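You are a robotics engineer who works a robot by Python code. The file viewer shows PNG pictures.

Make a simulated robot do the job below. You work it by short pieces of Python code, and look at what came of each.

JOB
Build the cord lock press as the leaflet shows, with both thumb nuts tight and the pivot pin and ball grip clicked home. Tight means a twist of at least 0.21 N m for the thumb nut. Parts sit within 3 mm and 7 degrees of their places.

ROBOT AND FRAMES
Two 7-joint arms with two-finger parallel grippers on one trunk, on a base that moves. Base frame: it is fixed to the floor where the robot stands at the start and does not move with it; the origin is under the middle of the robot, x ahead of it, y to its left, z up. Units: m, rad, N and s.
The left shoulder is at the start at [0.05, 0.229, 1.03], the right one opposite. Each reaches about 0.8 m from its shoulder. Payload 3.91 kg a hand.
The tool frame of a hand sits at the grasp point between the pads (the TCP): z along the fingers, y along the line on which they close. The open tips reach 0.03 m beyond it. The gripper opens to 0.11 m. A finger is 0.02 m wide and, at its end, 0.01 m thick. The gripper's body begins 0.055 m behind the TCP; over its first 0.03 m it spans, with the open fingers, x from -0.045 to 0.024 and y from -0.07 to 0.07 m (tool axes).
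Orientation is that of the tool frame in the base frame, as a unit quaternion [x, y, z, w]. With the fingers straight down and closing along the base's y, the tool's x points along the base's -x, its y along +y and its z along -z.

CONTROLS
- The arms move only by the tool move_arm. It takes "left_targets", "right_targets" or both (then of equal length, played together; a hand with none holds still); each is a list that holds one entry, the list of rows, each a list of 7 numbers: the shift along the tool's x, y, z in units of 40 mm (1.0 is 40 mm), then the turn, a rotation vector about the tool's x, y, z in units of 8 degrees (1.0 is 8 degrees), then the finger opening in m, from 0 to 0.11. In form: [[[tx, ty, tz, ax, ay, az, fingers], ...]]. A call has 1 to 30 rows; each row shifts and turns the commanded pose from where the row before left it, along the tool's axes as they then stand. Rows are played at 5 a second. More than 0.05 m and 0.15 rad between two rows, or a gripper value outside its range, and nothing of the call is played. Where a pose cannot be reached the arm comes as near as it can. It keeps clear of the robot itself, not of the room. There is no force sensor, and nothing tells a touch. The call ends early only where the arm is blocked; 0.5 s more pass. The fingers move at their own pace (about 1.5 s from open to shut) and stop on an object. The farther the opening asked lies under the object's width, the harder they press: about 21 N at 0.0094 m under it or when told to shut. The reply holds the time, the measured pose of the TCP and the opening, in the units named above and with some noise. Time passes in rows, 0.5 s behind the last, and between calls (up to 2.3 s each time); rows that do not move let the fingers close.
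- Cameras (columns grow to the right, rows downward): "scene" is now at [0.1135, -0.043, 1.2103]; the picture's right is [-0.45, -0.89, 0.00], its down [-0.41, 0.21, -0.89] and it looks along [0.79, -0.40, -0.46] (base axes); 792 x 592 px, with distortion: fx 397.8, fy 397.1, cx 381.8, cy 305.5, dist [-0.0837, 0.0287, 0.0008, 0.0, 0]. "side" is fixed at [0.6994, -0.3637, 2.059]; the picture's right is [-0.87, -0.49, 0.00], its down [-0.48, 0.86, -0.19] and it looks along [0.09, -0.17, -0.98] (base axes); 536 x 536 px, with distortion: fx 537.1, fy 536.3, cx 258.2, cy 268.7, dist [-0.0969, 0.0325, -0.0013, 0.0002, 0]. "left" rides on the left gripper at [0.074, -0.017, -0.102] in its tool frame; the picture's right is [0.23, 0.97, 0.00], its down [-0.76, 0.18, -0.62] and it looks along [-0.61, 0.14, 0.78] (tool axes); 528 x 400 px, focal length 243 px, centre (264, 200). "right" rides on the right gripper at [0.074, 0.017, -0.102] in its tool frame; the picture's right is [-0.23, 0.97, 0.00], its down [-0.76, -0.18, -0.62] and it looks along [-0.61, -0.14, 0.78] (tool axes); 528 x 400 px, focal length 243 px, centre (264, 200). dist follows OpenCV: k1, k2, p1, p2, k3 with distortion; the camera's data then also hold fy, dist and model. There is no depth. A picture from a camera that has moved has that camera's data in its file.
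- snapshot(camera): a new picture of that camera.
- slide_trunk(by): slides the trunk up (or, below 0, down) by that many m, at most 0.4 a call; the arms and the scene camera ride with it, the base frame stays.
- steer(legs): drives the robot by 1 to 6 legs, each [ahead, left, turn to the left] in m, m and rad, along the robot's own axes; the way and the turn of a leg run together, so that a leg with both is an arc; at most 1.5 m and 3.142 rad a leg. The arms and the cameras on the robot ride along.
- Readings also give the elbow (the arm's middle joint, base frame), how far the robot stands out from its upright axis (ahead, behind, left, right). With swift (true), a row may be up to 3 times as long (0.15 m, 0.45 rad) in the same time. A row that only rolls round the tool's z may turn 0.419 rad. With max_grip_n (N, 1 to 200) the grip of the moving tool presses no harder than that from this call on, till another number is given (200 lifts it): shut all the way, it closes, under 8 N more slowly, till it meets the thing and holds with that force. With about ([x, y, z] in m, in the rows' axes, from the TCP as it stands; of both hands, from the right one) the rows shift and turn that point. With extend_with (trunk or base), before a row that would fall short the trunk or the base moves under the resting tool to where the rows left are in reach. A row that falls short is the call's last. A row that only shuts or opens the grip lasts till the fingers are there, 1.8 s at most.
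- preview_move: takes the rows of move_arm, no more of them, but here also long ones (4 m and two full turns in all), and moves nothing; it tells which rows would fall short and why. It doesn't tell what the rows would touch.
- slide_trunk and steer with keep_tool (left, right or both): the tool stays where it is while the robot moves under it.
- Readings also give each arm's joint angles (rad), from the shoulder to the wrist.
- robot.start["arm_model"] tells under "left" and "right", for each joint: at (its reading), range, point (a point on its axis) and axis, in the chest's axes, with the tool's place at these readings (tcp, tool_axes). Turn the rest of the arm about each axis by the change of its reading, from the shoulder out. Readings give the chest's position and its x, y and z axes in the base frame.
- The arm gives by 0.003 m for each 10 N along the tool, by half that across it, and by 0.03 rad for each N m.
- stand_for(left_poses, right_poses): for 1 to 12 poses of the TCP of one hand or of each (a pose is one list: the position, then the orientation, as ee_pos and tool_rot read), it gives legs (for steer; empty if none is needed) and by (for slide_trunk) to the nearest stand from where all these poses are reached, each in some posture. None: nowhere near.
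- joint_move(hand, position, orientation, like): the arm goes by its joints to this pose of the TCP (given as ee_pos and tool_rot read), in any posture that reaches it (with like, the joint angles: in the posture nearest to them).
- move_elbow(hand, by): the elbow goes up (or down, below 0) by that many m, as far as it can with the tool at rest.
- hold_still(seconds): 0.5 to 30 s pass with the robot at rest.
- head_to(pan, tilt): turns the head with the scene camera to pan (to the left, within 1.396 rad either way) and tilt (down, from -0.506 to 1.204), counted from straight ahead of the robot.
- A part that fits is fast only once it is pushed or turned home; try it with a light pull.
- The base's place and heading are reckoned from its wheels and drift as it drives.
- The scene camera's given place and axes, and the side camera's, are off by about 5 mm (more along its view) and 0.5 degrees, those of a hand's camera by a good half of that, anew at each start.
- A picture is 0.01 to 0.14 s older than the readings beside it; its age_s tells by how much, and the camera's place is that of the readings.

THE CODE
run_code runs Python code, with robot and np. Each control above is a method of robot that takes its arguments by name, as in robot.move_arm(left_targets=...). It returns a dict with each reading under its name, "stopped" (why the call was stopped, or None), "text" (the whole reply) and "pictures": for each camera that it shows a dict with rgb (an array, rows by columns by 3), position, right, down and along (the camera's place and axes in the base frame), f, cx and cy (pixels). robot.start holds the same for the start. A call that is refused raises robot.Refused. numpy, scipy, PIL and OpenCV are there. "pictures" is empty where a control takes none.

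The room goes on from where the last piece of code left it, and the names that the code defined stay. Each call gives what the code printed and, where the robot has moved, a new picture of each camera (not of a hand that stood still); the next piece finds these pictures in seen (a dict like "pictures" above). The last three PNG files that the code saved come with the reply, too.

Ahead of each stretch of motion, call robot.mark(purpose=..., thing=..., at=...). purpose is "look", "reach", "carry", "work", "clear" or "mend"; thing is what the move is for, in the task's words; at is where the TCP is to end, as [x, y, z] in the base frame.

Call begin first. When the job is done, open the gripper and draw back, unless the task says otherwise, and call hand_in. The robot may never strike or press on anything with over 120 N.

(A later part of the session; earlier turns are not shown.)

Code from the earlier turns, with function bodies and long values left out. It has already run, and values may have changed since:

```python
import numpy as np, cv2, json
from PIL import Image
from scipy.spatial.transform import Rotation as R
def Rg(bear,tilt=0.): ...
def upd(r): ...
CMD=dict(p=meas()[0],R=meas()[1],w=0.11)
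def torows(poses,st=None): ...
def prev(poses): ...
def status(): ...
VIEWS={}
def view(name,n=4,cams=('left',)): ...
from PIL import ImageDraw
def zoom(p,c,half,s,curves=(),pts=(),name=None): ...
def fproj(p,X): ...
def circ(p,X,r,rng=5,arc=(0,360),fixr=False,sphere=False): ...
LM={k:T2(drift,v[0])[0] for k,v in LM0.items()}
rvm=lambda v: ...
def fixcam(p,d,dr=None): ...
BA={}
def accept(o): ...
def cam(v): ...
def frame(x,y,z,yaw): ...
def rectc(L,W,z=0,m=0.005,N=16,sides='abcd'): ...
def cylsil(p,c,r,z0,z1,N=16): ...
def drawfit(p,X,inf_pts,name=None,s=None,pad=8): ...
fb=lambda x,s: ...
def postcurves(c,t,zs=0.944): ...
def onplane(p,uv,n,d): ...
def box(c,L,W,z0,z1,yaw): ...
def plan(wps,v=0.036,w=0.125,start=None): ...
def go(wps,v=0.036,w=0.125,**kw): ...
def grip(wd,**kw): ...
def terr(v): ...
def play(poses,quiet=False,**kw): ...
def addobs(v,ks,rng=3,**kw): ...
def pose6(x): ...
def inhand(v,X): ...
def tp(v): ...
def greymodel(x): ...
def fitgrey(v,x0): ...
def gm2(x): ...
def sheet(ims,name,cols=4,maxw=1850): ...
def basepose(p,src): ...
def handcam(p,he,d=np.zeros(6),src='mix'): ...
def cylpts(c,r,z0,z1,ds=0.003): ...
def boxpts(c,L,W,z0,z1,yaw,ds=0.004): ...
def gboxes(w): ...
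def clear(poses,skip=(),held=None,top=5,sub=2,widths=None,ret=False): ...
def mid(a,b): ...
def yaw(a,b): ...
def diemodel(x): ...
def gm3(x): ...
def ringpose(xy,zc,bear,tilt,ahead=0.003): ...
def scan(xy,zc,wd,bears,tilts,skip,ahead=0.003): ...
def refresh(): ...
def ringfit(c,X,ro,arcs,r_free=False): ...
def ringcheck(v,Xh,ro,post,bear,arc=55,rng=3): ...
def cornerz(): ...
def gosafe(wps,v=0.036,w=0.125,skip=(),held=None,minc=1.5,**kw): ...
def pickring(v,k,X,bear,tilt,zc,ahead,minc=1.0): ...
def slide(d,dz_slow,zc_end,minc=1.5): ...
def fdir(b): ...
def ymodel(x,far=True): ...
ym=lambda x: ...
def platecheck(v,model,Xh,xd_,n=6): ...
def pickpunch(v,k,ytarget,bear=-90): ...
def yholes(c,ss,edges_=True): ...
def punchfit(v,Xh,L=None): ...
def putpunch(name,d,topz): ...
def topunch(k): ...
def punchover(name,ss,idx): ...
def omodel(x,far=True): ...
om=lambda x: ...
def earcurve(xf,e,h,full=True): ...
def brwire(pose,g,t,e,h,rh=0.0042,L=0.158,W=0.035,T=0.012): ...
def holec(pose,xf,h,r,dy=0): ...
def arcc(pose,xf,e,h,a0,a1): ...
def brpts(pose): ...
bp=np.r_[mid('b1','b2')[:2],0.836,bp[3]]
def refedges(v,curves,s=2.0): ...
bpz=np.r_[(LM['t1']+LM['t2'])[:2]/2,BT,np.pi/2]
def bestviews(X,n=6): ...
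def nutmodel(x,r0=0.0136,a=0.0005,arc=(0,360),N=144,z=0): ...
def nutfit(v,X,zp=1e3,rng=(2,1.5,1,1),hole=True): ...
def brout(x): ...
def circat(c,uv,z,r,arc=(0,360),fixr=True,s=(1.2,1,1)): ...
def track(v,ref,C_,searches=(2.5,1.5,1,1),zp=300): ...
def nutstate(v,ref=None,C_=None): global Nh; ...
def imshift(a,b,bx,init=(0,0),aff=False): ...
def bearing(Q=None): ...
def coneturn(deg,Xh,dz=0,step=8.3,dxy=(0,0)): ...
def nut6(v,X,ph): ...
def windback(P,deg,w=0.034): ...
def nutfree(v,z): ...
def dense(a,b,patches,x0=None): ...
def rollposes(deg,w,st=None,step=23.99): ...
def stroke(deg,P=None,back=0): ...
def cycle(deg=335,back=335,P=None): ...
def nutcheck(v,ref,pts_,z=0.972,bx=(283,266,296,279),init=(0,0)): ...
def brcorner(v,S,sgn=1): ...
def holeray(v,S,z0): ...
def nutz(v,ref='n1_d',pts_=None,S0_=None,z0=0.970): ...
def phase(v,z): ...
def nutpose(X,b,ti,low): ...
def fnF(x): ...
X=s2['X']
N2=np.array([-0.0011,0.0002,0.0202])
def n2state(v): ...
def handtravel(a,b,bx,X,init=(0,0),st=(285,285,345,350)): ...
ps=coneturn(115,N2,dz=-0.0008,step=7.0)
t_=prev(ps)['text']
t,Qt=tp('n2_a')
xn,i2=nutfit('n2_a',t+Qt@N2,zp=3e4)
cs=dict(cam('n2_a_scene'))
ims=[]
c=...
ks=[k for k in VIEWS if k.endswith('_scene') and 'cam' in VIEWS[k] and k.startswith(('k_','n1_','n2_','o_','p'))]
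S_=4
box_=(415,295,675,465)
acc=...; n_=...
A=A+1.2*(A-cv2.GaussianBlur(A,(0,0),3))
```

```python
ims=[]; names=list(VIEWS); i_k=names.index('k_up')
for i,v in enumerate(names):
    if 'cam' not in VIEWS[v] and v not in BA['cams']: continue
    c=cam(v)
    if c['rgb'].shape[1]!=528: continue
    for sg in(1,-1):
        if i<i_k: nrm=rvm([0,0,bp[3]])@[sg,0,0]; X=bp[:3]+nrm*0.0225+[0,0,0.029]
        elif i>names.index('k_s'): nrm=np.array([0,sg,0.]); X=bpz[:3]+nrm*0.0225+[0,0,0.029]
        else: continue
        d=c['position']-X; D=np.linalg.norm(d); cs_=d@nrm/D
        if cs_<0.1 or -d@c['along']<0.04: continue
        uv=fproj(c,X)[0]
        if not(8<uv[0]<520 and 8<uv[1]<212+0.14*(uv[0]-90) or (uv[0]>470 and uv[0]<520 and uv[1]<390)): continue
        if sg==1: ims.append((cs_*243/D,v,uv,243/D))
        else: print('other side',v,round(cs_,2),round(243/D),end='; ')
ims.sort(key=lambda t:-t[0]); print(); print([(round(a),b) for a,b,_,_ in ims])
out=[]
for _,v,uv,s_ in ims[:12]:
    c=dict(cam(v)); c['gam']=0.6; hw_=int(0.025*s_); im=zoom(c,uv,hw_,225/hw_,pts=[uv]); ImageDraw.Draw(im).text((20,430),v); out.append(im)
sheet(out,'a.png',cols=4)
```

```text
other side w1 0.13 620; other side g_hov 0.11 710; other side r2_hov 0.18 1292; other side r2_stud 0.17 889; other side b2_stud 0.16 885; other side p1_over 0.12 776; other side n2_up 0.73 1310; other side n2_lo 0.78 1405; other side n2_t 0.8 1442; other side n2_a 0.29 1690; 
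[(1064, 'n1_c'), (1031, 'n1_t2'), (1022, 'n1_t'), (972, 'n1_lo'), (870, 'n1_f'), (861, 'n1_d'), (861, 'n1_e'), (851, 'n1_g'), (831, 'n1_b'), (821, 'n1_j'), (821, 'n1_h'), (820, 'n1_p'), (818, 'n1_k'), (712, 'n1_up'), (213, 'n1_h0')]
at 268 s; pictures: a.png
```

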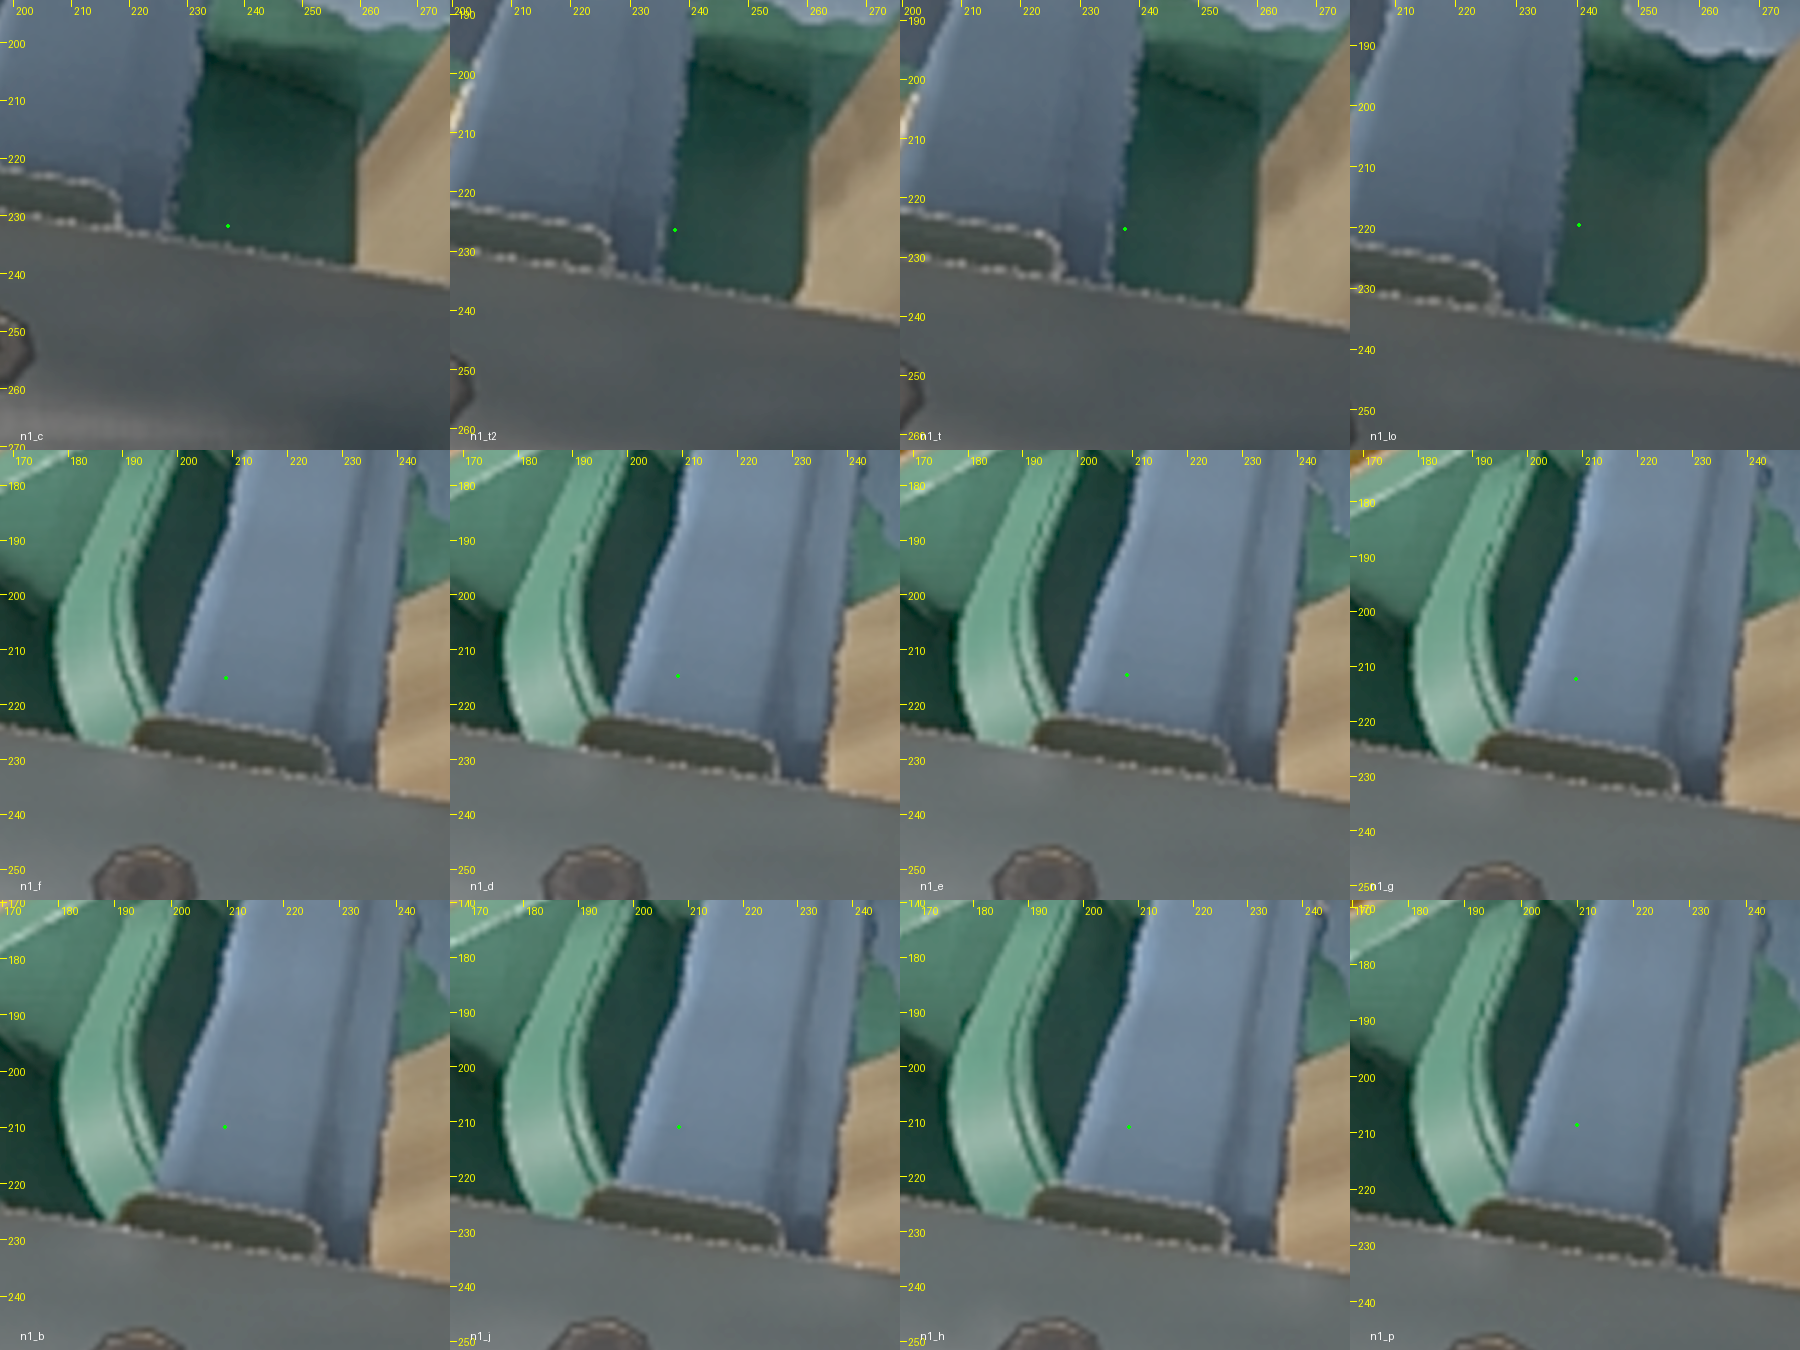

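```python
P2=np.array([0.8151,-0.6663,0.9897])
def regrip2(bend):
    p1=CMD['p']+[0.0012,-0.0013,0.001]
    ps=[(p1,CMD['R'],CMD['w']),(p1,CMD['R'],0.034)]
    for k in(1,2,3):
        ps.append((p1+(P2-p1)*k/3,Rg(-190+6*k,-15+5*k),0.034))
    return ps+rollposes(-(bend+172),0.034,dict(p=ps[-1][0],R=ps[-1][1]))
for be in(80,90,100,110):
    ps=regrip2(be); rows=torows(ps)
    print(be,robot.preview_move(left_targets=[rows])['text'][:110],'|',robot.preview_move(left_targets=[rows+[[0,0,0,0,0,335/8/8,0.034]]*8])['text'][:110])
clear(regrip2(90)[1:])
```

```text
80 every row is in reach | left hand would fall short: row 24 (row 24: joint 7 at its end (1 is at the shoulder); short by 0.002 m and 0.
90 every row is in reach | left hand would fall short: row 24 (row 24: joint 7 at its end (1 is at the shoulder); short by 0.001 m and 0.
100 every row is in reach | every row is in reach
110 every row is in reach | every row is in reach
clear: [('bracket', 'fing+', np.float64(2.1), '1/30'), ('post2', 'tip+', np.float64(11.3), '2/30'), ('orange', 'tip+', np.float64(27.7), '10/30'), ('pu_c', 'tip-', np.float64(36.5), '24/30'), ('bu_b', 'tip-', np.float64(38.4), '8/30')]
at 268 s; pictures: scene, side
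```

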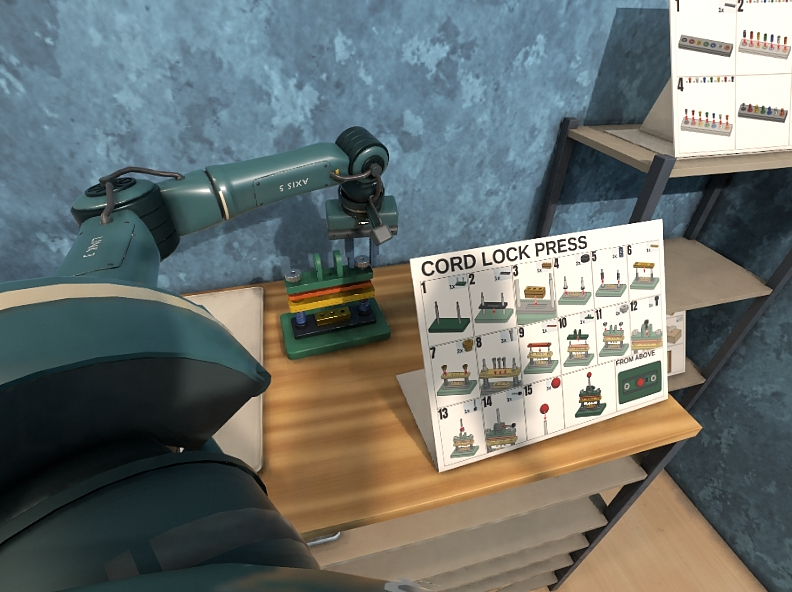

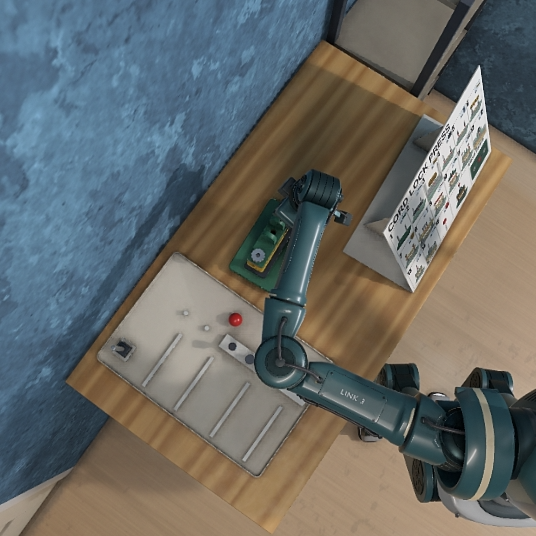

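```python
robot.mark(purpose='work',thing='thumb nut',at=P2.tolist())
ps=regrip2(104); play(ps[:5])
view('n2_b',6,cams=('left','scene'))
c=cam('n2_b'); t,Qt=tp('n2_b'); print((t-CMD['p'])*1e3)
X,h=holeray('n2_b',LM['t2'],0.974); xn,i2=nutfit('n2_b',X,zp=3e4); print(X,xn,inhand('n2_b',xn[:3]))
x6,i6=nut6('n2_b',xn[:3],xn[3]); print(x6[:3],np.degrees(x6[4:]))
cs=dict(cam('n2_b_scene')); cs['gam']=0.7; cs2=dict(cam('n2_a_scene')); cs2['gam']=0.7
sheet([zoom(c,(270,165),(60,55),6,i6['curves']),zoom(cs,(362,262),(15,20),16),zoom(cs2,(362,262),(15,20),16)],'a.png')
```

```text
t 269.6 tcp [ 0.8153 -0.668   0.9883] err mm [ 0.2 -1.7 -1.4] rot mrad [7.7 4.6 4.6] w 0.0344 q [1.321, 1.161, -1.216, 1.201, -1.707, 1.658, -1.873] elb [0.6704, -0.4081, 1.1548] chest [0.1336, -0.4641, 1.1841]  
[ 1.1106 -1.2308 -1.1961]
[ 0.8155 -0.6673  0.9744] [ 0.8156 -0.6673  0.9744  0.2379  0.0135  0.0006] [0.0005 0.0002 0.0141]
[ 0.8157 -0.6672  0.9738] [ 0.9595 -4.0275]
at 270 s; pictures: scene, left, side, a.png
```

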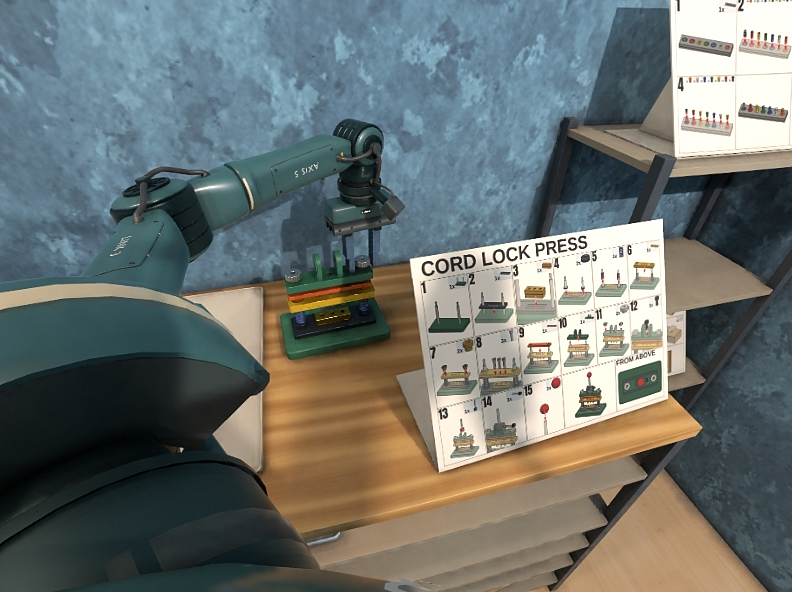

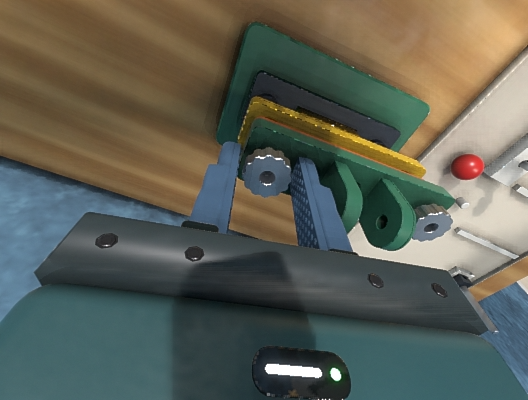

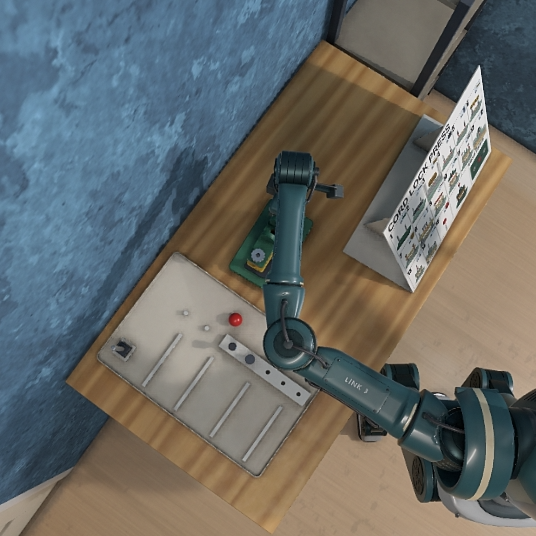

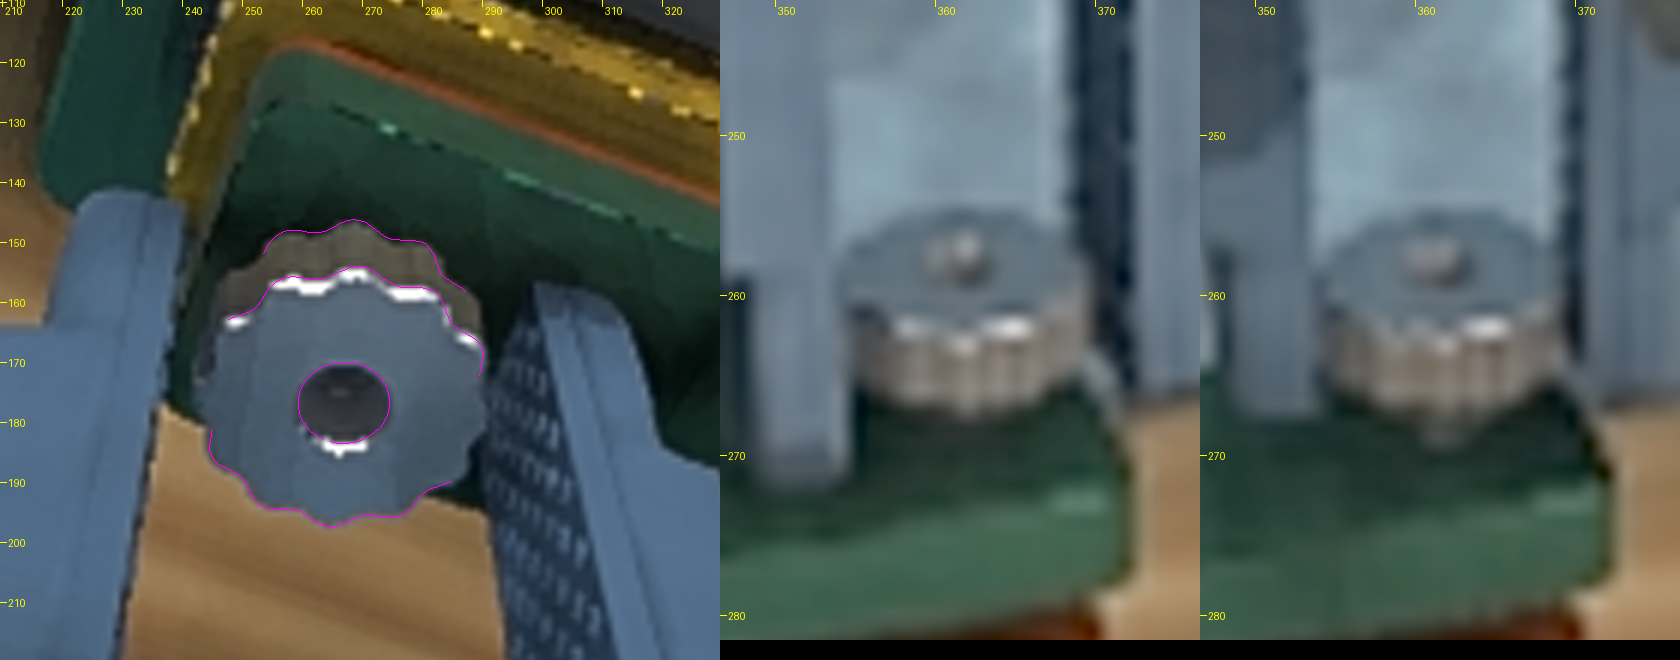

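```python
play(ps[5:])
view('n2_c',6,cams=('left','scene'))
c=cam('n2_c'); t,Qt=tp('n2_c'); h=circ(c,np.r_[t[:2],0.9744],0.0045,rng=4,fixr=True); hh=inhand('n2_c',h['X']); print('err',(t-CMD['p'])*1e3,'inhand',hh*1e3)
print('nut scene',imshift('n2_b_scene','n2_c_scene',(354,256,358,267)))
ims=[zoom(c,(270,165),(60,55),5,[h['curve']])]
if np.abs(hh[:2]).max()<0.002:
    ps=[(CMD['p'],CMD['R'],0.0),(CMD['p']-[0,0,0.0017],CMD['R']@rvm([0,0,np.radians(8)]),0.0)]
    ps+=rollposes(327,0.0,dict(p=ps[-1][0],R=ps[-1][1])); t_=prev(ps)['text']; print(t_)
    if 'every' in t_: play(ps)
    view('n2_d',6,cams=('left','scene'))
    c=cam('n2_d'); X,h=holeray('n2_d',LM['t2'],0.974); print(X,inhand('n2_d',X)*1e3)
    cs=dict(cam('n2_d_scene')); cs['gam']=0.7
    ims+=[zoom(c,(270,165),(60,55),5,[h['curve']]),zoom(cs,(362,262),(15,20),14)]
sheet(ims,'a.png')
```

```text
t 272.5 tcp [ 0.8157 -0.6671  0.987 ] err mm [ 0.6 -0.8 -2.7] rot mrad [ 3.2 -2.5  6.6] w 0.0344 q [1.255, 1.157, -1.117, 1.213, -1.749, 1.681, 2.948] elb [0.6692, -0.4078, 1.1471] chest [0.1342, -0.4641, 1.1827]  
err [ 0.9525 -1.5882 -1.5177] inhand [-0.6921 -0.8064 13.7792]
nut scene (array([-0.0119, -0.0612]), np.float64(11.328931930902627))
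every row is in reach
t 276.4 tcp [ 0.8156 -0.6677  0.9854] err mm [ 0.5 -1.4 -2.6] rot mrad [ 0.9  1.8 -0.5] w 0.028 q [1.367, 1.173, -1.283, 1.211, -1.679, 1.637, -2.899] elb [0.6716, -0.4042, 1.1607] chest [0.132, -0.4648, 1.1816]  
[ 0.8149 -0.6674  0.9746] [ 0.5688 -0.2276 11.6474]
at 276 s; pictures: scene, left, side, a.png
```

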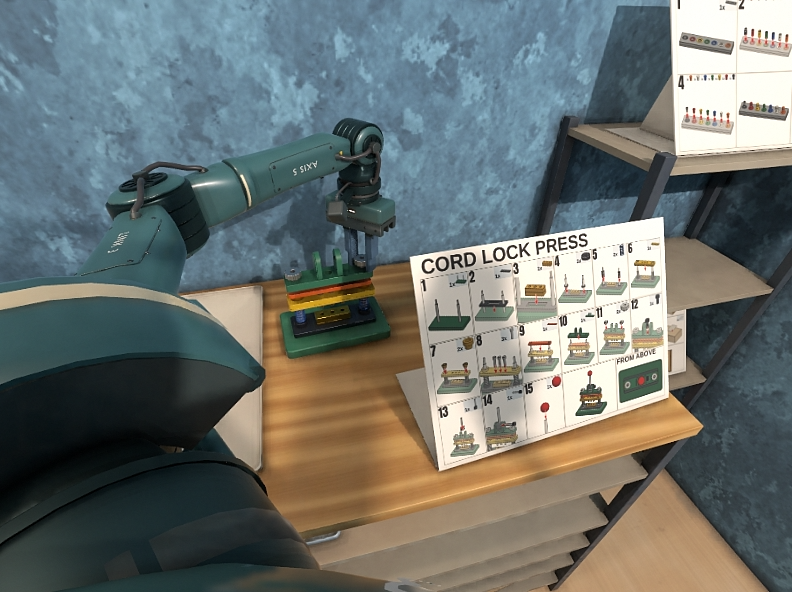

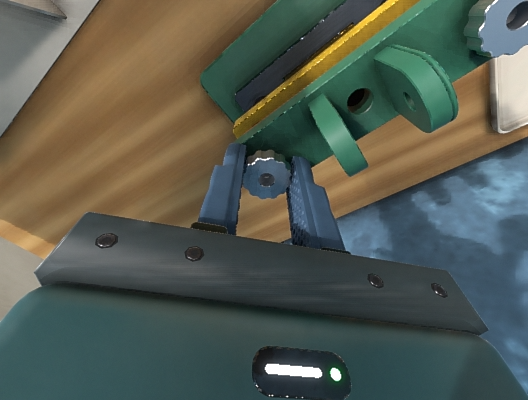

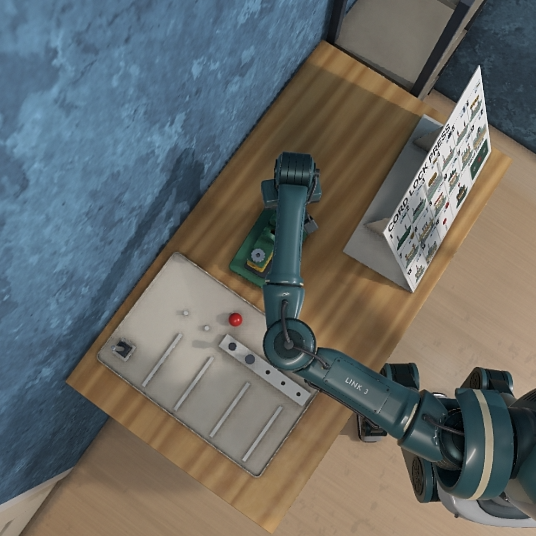

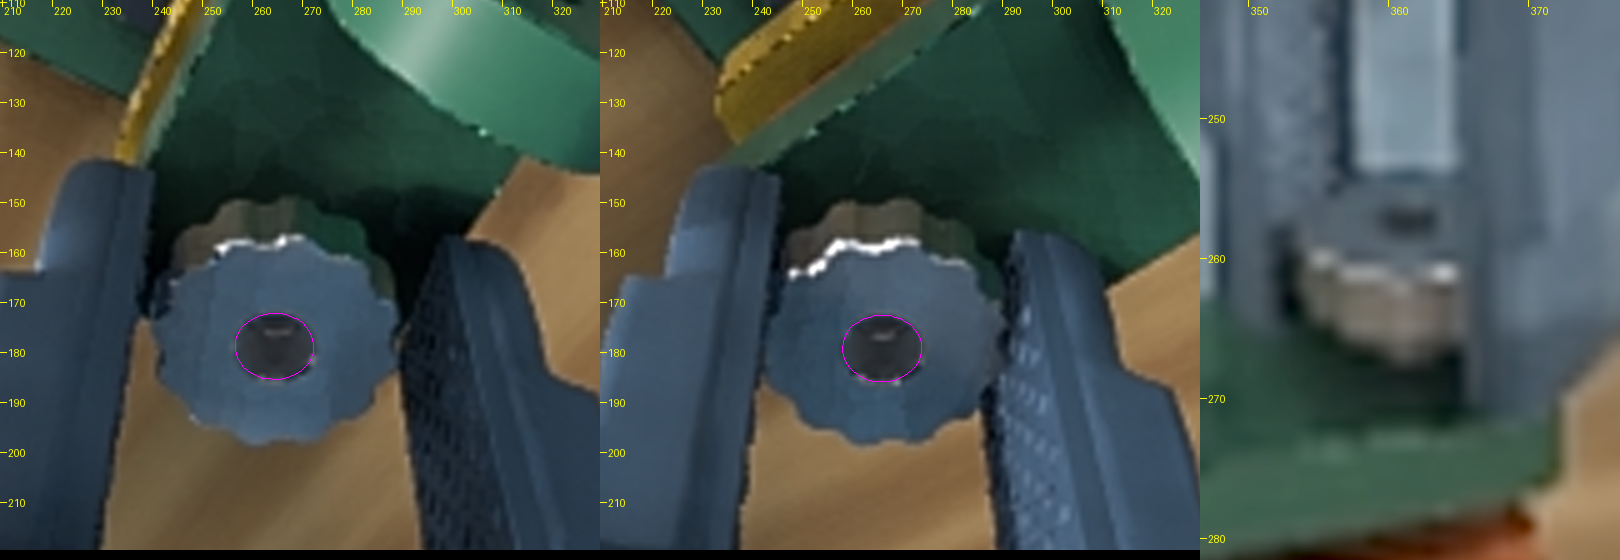

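```python
pt_2=[([(236,142),(390,2),(450,2),(262,140),(246,146)],0.9545),([(230,124),(365,2),(392,2),(238,140),(232,138)],0.9137),([(232,100),(330,2),(350,2),(240,116)],0.8502),([(198,80),(268,2),(290,2),(212,84),(234,118),(228,122)],0.8415),([(345,85),(375,85),(375,118),(345,118)],0.9545),([(120,10),(220,10),(190,120),(60,150)],0.82)]
S2_=LM['t2']+[0,-0.0005,0]
def nutz2(v,z0): return nutz(v,'n2_d',pt_2,S2_,z0)
zs,_=nutz2('n2_d',0.9735); ims=[]
for v,P in(('n2_e',[0.8150,-0.6661,0.9907]),('n2_f',None)):
    cycle(P=P); view(v,6,cams=('left','scene')); z_,im=nutz2(v,zs-0.001); cs=dict(cam(v+'_scene')); cs['gam']=0.7; ims+=im+[zoom(cs,(362,264),15,18)]
    if zs-z_<0.0007: break
    zs=z_
sheet(ims,'a.png',cols=2)
```

```text
n2_d reg [0. 0. 0. 0. 0. 0.] 0.0 top z 0.9741 miss [-0.19 -0.25] phase world 11.8 hand 2.9 inhand [ 0.3 -0.2 12.1]
t 284.3 tcp [ 0.8151 -0.6671  0.9862] err mm [ 0.1 -1.  -4.5] rot mrad [ 3.5  2.7 -7.7] w 0.0283 q [1.368, 1.175, -1.286, 1.211, -1.676, 1.637, -2.904] elb [0.6703, -0.4052, 1.1606] chest [0.1341, -0.4647, 1.182]  
n2_e reg [ 0.8  0.1  0.3  6.2 -1.8  0.7] 1.3 top z 0.9729 miss [-0.21 -0.28] phase world 6.4 hand 27.8 inhand [-0.2 -0.2 14.7]
t 291.7 tcp [ 0.8151 -0.6672  0.9862] err mm [ 0.1 -1.1 -4.5] rot mrad [-0.1  4.5 -7.7] w 0.028 q [1.349, 1.173, -1.253, 1.213, -1.688, 1.648, -2.908] elb [0.6698, -0.4056, 1.1564] chest [0.1326, -0.4644, 1.1811]  
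n2_f reg [0.9 0.2 0.3 1.4 0.4 1.1] 1.2 top z 0.9724 miss [-0.18 -0.24] phase world 1.2 hand 22.7 inhand [-0.  -0.  15.3]
at 292 s; pictures: scene, side, a.png
```

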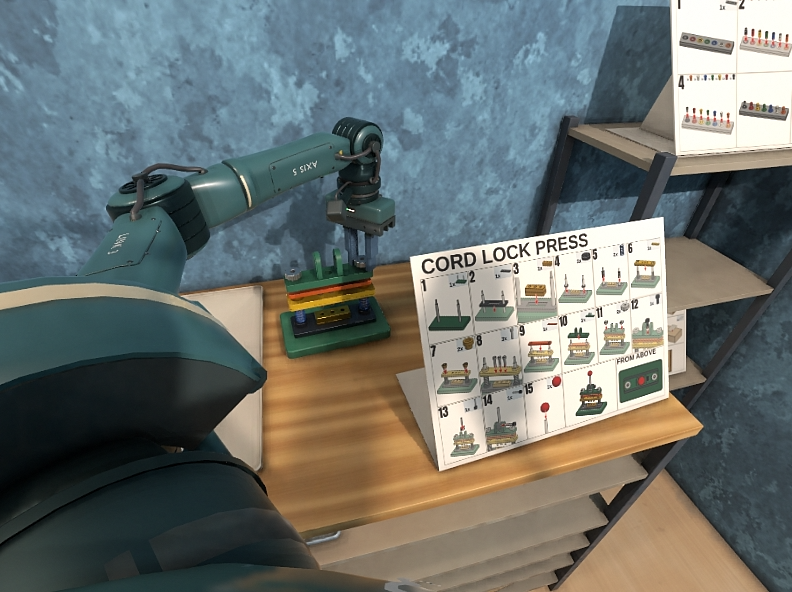

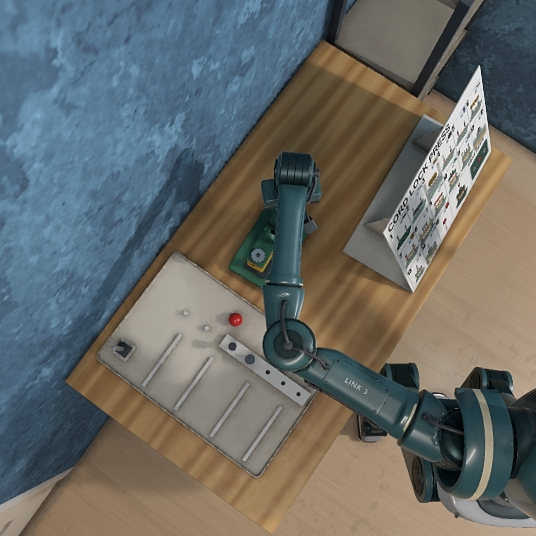

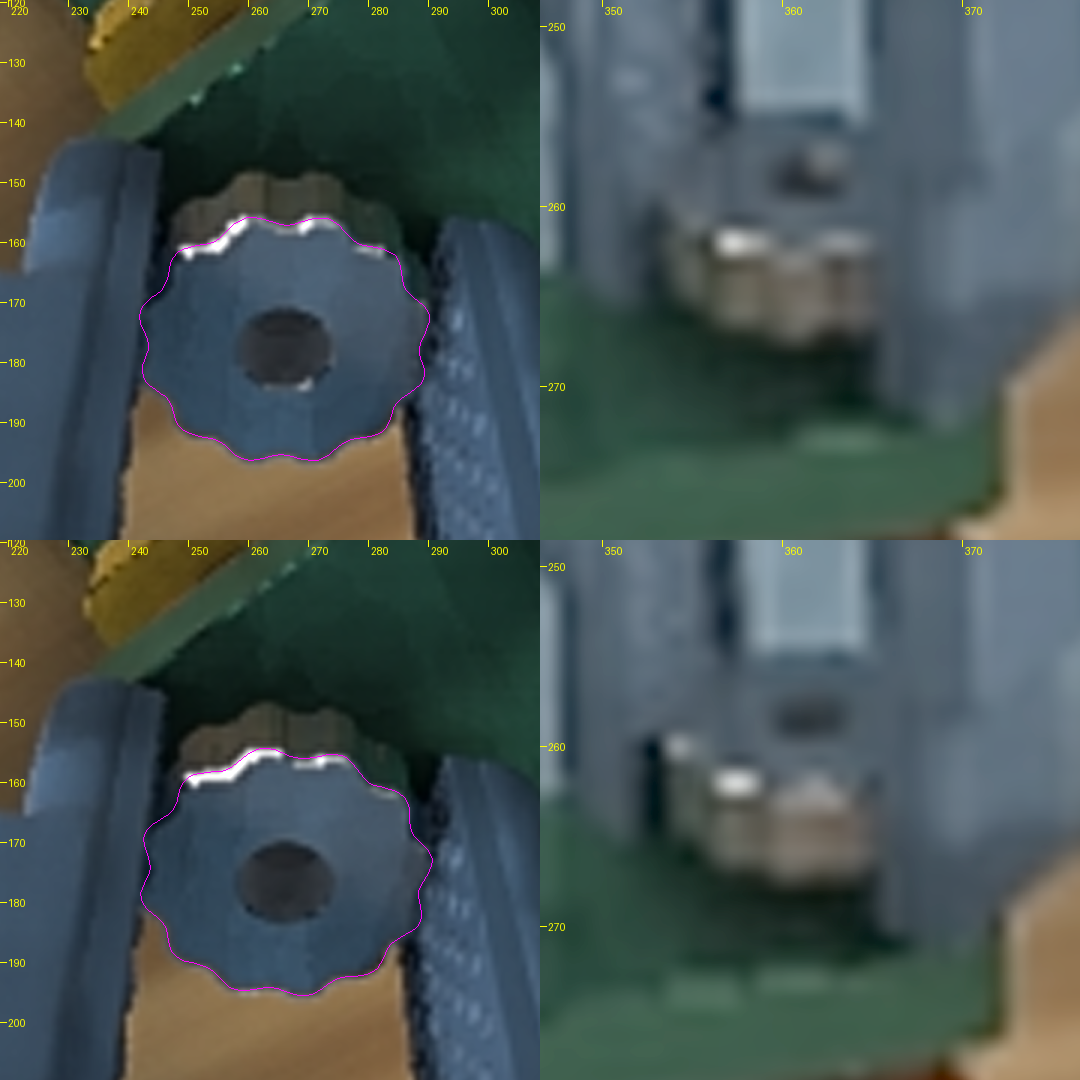

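```python
cycle(); view('n2_g',6,cams=('left','scene')); z_,im=nutz2('n2_g',0.9712); cs=dict(cam('n2_g_scene')); cs['gam']=0.7
sheet(im+[zoom(cs,(328,272),(48,20),13)],'a.png')
print(imshift('n2_f_scene','n2_g_scene',(280,305,392,355)),imshift('n2_f_scene','n2_g_scene',(205,284,266,310)))
```

```text
t 299.0 tcp [ 0.8152 -0.6673  0.986 ] err mm [ 0.2 -1.2 -4.7] rot mrad [-1.8  0.9 10.2] w 0.0274 q [1.354, 1.175, -1.258, 1.216, -1.688, 1.646, -2.889] elb [0.6704, -0.4066, 1.1538] chest [0.1338, -0.4651, 1.1796]  
n2_g reg [ 0.3 -0.2  0.7 -0.  -1.3  4.5] 1.1 top z 0.9705 miss [-0.2  -0.27] phase world 26.8 hand 17.5 inhand [ 0.2 -0.2 16.5]
(array([-0.27  , -0.4793]), np.float64(1.0858413230231498)) (array([ 0.0101, -0.4509]), np.float64(0.9085578369151932))
at 299 s; pictures: scene, side, a.png
```

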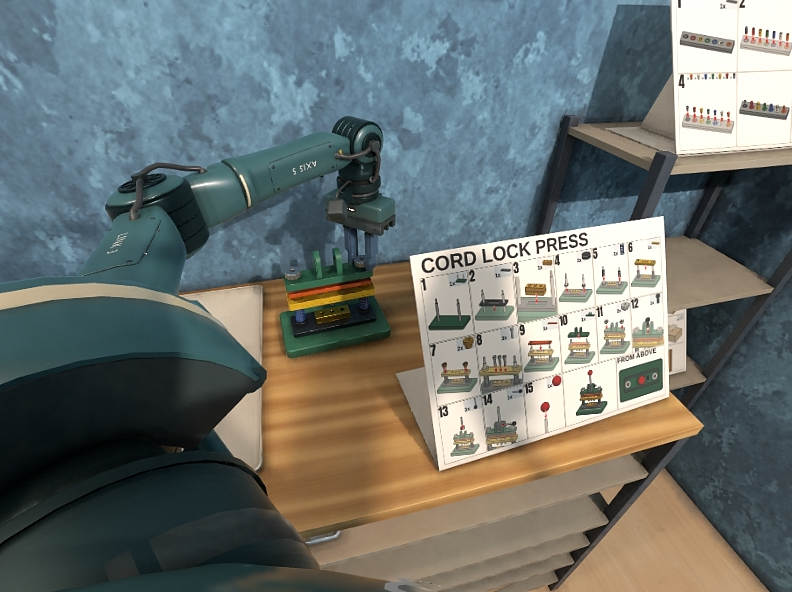

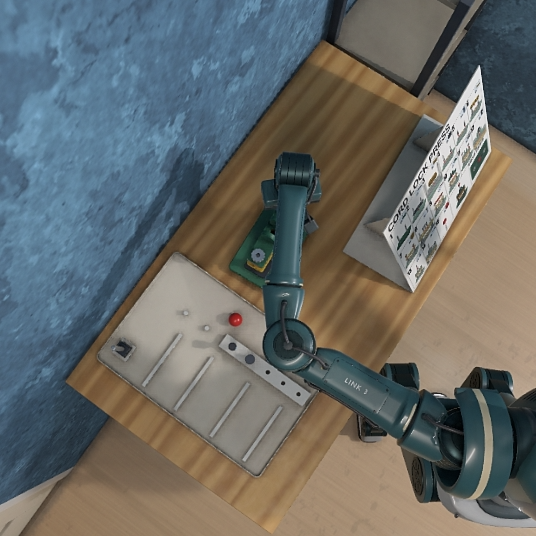

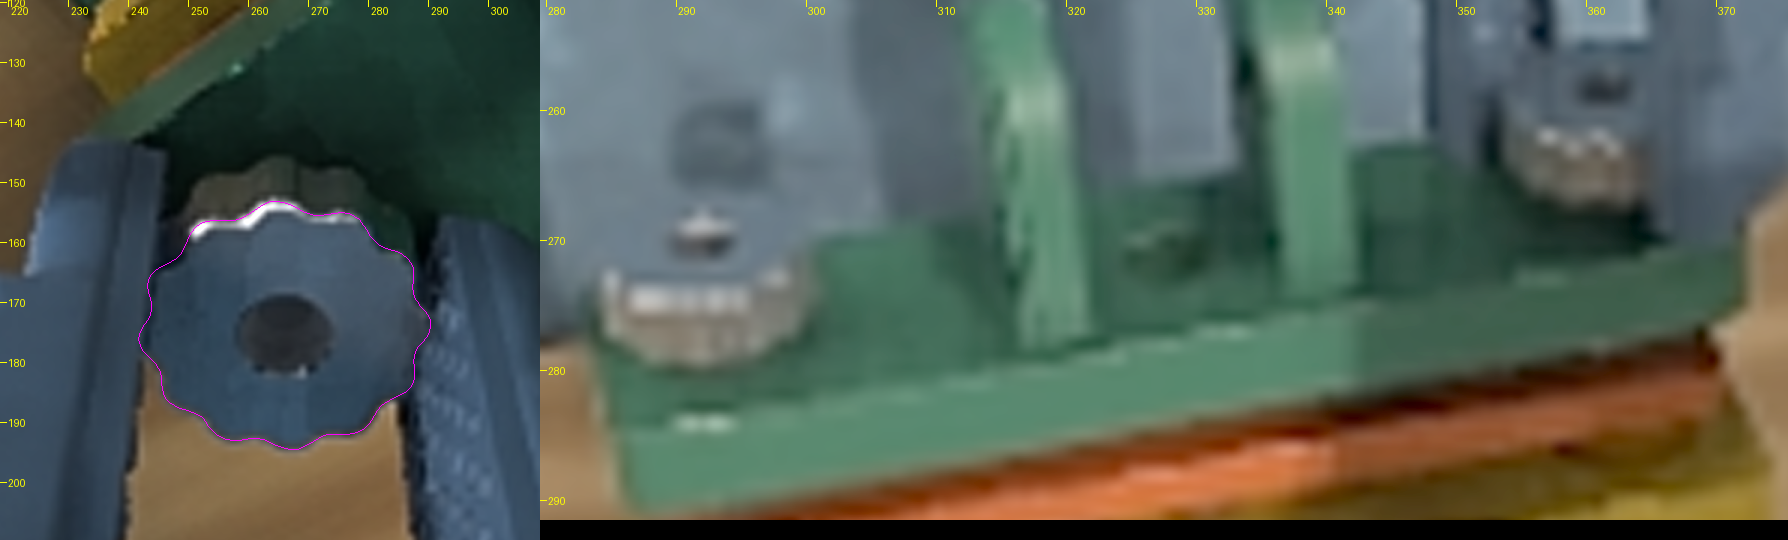

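```python
upd(robot.hold_still(seconds=0.5)); status(); view('n2_h',8)
play(rollposes(4,0.0,step=2)); upd(robot.hold_still(seconds=0.5)); status(); view('n2_i',8,cams=('left','scene'))
def windup(vs,ref,pts_):
    for v in vs:
        x,m=dense(ref,v,pts_); t,Qt=tp(v); Qtrue=rvm(x[3:]).T@Qt; Qc=VIEWS[v]['cmd']['R']
        print(v,'true rot err mrad',np.round(R.from_matrix(Qtrue@Qc.T).as_rotvec()*1e3,1),'true pos err',np.round((t-x[:3]-VIEWS[v]['cmd']['p'])*1e3,2),'q7',VIEWS[v]['read']['left_joint angles'][6],'age',VIEWS[v].get('age_s'),round(m,2))
windup(('n2_d','n2_e','n2_f','n2_g','n2_h','n2_i'),'n2_d',pt_2)
ims=nutz2('n2_h',0.9705)[1]+nutz2('n2_i',0.9705)[1]; sheet(ims,'a.png')
print(imshift('n2_f_scene','n2_i_scene',(280,305,330,355)),imshift('n2_f_scene','n2_i_scene',(350,305,392,345)),imshift('n2_f_scene','n2_i_scene',(205,284,266,310)))
```

```text
t 299.5 tcp [ 0.8152 -0.6673  0.986 ] err mm [ 0.2 -1.2 -4.7] rot mrad [0.  0.  5.7] w 0.0274 q [1.356, 1.175, -1.258, 1.216, -1.688, 1.648, -2.892] elb [0.6695, -0.4056, 1.1545] chest [0.1338, -0.4651, 1.1796]  
t 300.1 tcp [ 0.8153 -0.6675  0.986 ] err mm [ 0.3 -1.4 -4.7] rot mrad [ 0.9  1.8 11.2] w 0.0274 q [1.356, 1.173, -1.258, 1.215, -1.686, 1.649, -2.957] elb [0.6695, -0.4056, 1.1545] chest [0.134, -0.4652, 1.1796]  
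t 300.6 tcp [ 0.8153 -0.6674  0.986 ] err mm [ 0.3 -1.3 -4.7] rot mrad [0.9 1.8 8.5] w 0.0274 q [1.356, 1.173, -1.258, 1.215, -1.686, 1.649, -2.96] elb [0.6695, -0.4056, 1.1545] chest [0.1338, -0.4651, 1.1796]  
n2_d true rot err mrad [-0.1  2.6 -0.9] true pos err [ 0.34 -1.41 -1.75] q7 -2.899 age 0.114 0.0
n2_e true rot err mrad [-3.9  5.  -7.4] true pos err [ 0.15 -1.29 -3.02] q7 -2.904 age 0.113 1.26
n2_f true rot err mrad [-1.5  3.4 -9.5] true pos err [ 0.17 -1.42 -3.02] q7 -2.908 age 0.112 1.25
n2_g true rot err mrad [-1.6  2.   5. ] true pos err [ 0.41 -1.47 -3.65] q7 -2.889 age 0.111 1.08
n2_h true rot err mrad [-2.2  2.3 -2.1] true pos err [ 0.34 -1.44 -3.57] q7 -2.892 age 0.121 0.97
n2_i true rot err mrad [ 4.1 -0.7  4.3] true pos err [-0.21 -1.84 -1.78] q7 -2.96 age 0.104 2.45
n2_h reg [ 0.3  0.3  0.5  2.5 -2.1  6.5] 1.0 top z 0.9703 miss [-0.28 -0.37] phase world 26.5 hand 17.6 inhand [ 0.1 -0.4 16.8]
n2_i reg [ 1.1  0.2 -1.2 -4.   2.5  3.3] 2.4 top z 0.9718 miss [-0.54 -0.63] phase world 24.2 hand 19.0 inhand [-0.  -0.  17.1]
(array([-0.2304, -0.5086]), np.float64(1.1717975502158424)) (array([-0.0344, -0.3859]), np.float64(1.028166415045236)) (array([-0.0229, -0.3832]), np.float64(0.982930968196456))
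at 301 s; pictures: scene, left, side, a.png
```

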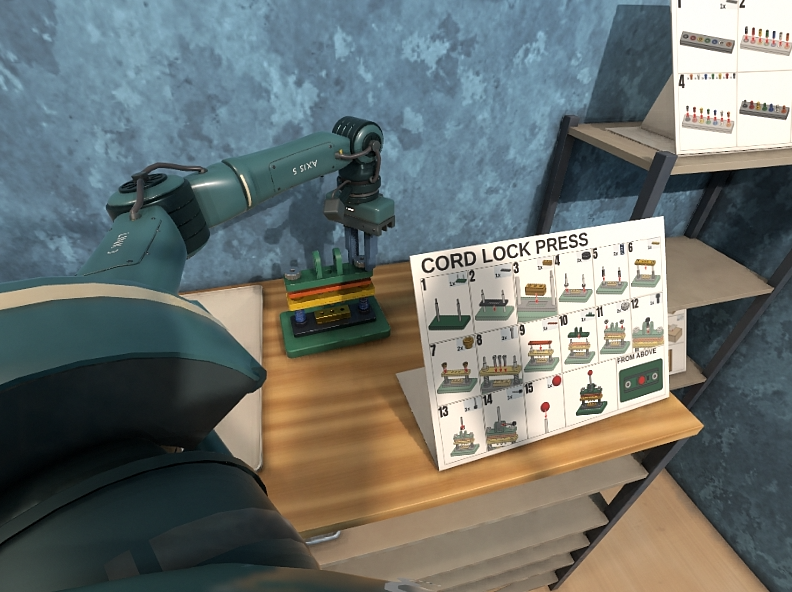

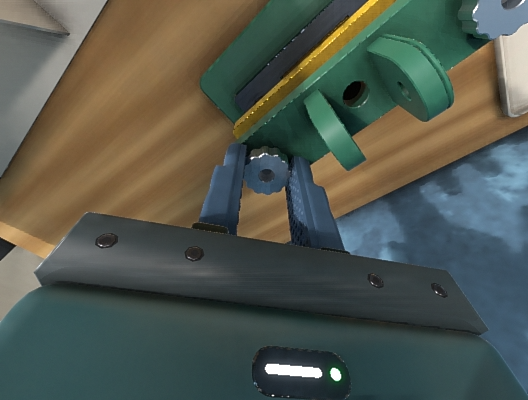

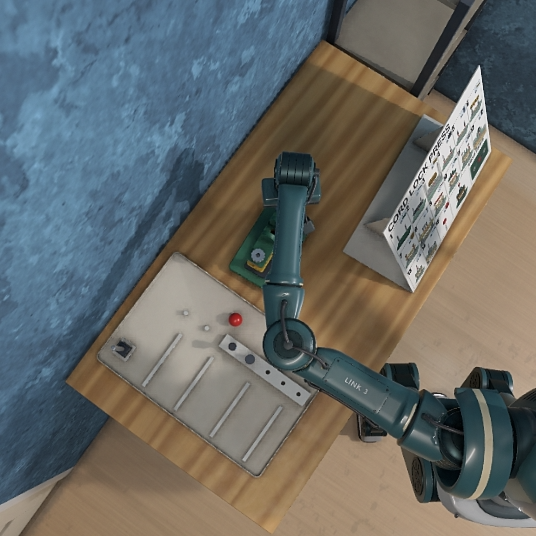

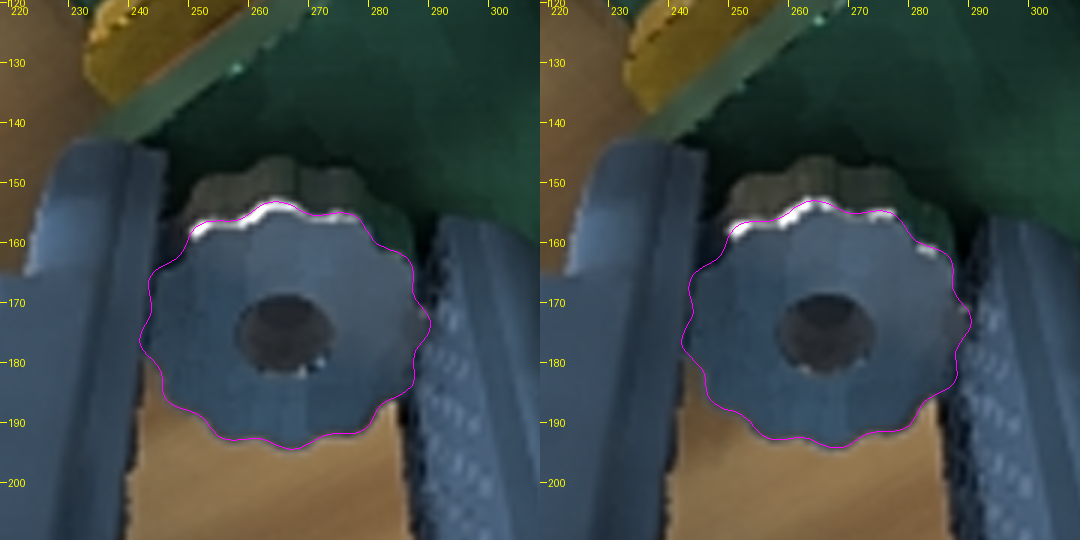

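```python
ps=windback(CMD['p']+[0,-0.0002,-0.0003],46); st=dict(p=ps[-1][0],R=ps[-1][1]); ps+=[(st['p'],st['R'],0.0)]
play(ps); view('n2_j0',6); ims=[phase('n2_j0',0.9705)]
play(rollposes(20,0.0,step=5)); view('n2_j1',6); ims.append(phase('n2_j1',0.9705))
play(rollposes(20,0.0,step=5)); view('n2_j',6,cams=('left','scene')); ims.append(phase('n2_j',0.9705))
nutz2('n2_j',0.9705); sheet(ims,'a.png')
print(imshift('n2_f_scene','n2_j_scene',(280,305,330,355)),imshift('n2_f_scene','n2_j_scene',(350,305,392,345)),imshift('n2_f_scene','n2_j_scene',(205,284,266,310)))
```

```text
t 303.0 tcp [ 0.8163 -0.6679  0.9885] err mm [ 1.3 -1.6 -1.9] rot mrad [-1.7  4.1 -5.1] w 0.0281 q [1.36, 1.175, -1.267, 1.213, -1.684, 1.642, -2.171] elb [0.6707, -0.4071, 1.1554] chest [0.1336, -0.4638, 1.1819]  
n2_j0 phase world 23.7 hand 3.0 inhand [ 0.8  0.  18.1] bearing 170.7 0.3
t 304.2 tcp [ 0.8166 -0.6683  0.9886] err mm [ 1.6 -2.  -1.8] rot mrad [-2.9 -3.4  8.9] w 0.0279 q [1.36, 1.175, -1.265, 1.213, -1.686, 1.639, -2.506] elb [0.6707, -0.4071, 1.1554] chest [0.1335, -0.4638, 1.1819]  
n2_j1 phase world 23.5 hand 22.0 inhand [ 1.4 -0.  18.1] bearing 151.5 0.35
t 305.4 tcp [ 0.8161 -0.6682  0.9887] err mm [ 1.1 -1.9 -1.7] rot mrad [-2.8  3.5 -0.5] w 0.0274 q [1.36, 1.175, -1.265, 1.213, -1.682, 1.642, -2.866] elb [0.6707, -0.4071, 1.1554] chest [0.1335, -0.4638, 1.1819]  
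n2_j phase world 22.9 hand 12.0 inhand [ 0.7 -0.1 18. ] bearing 130.9 0.32
n2_j reg [ 0.2  0.2  0.6  4.6 -0.8  7.5] 1.7 top z 0.9702 miss [-0.12 -0.17] phase world 22.5 hand 12.0 inhand [ 0.8 -0.2 17.7]
(array([-0.0304,  0.0358]), np.float64(0.5425898623158965)) (array([-0.001 ,  0.0034]), np.float64(0.4465481250561858)) (array([-0.004 ,  0.0167]), np.float64(0.41572279449098914))
at 305 s; pictures: scene, left, side, a.png
```

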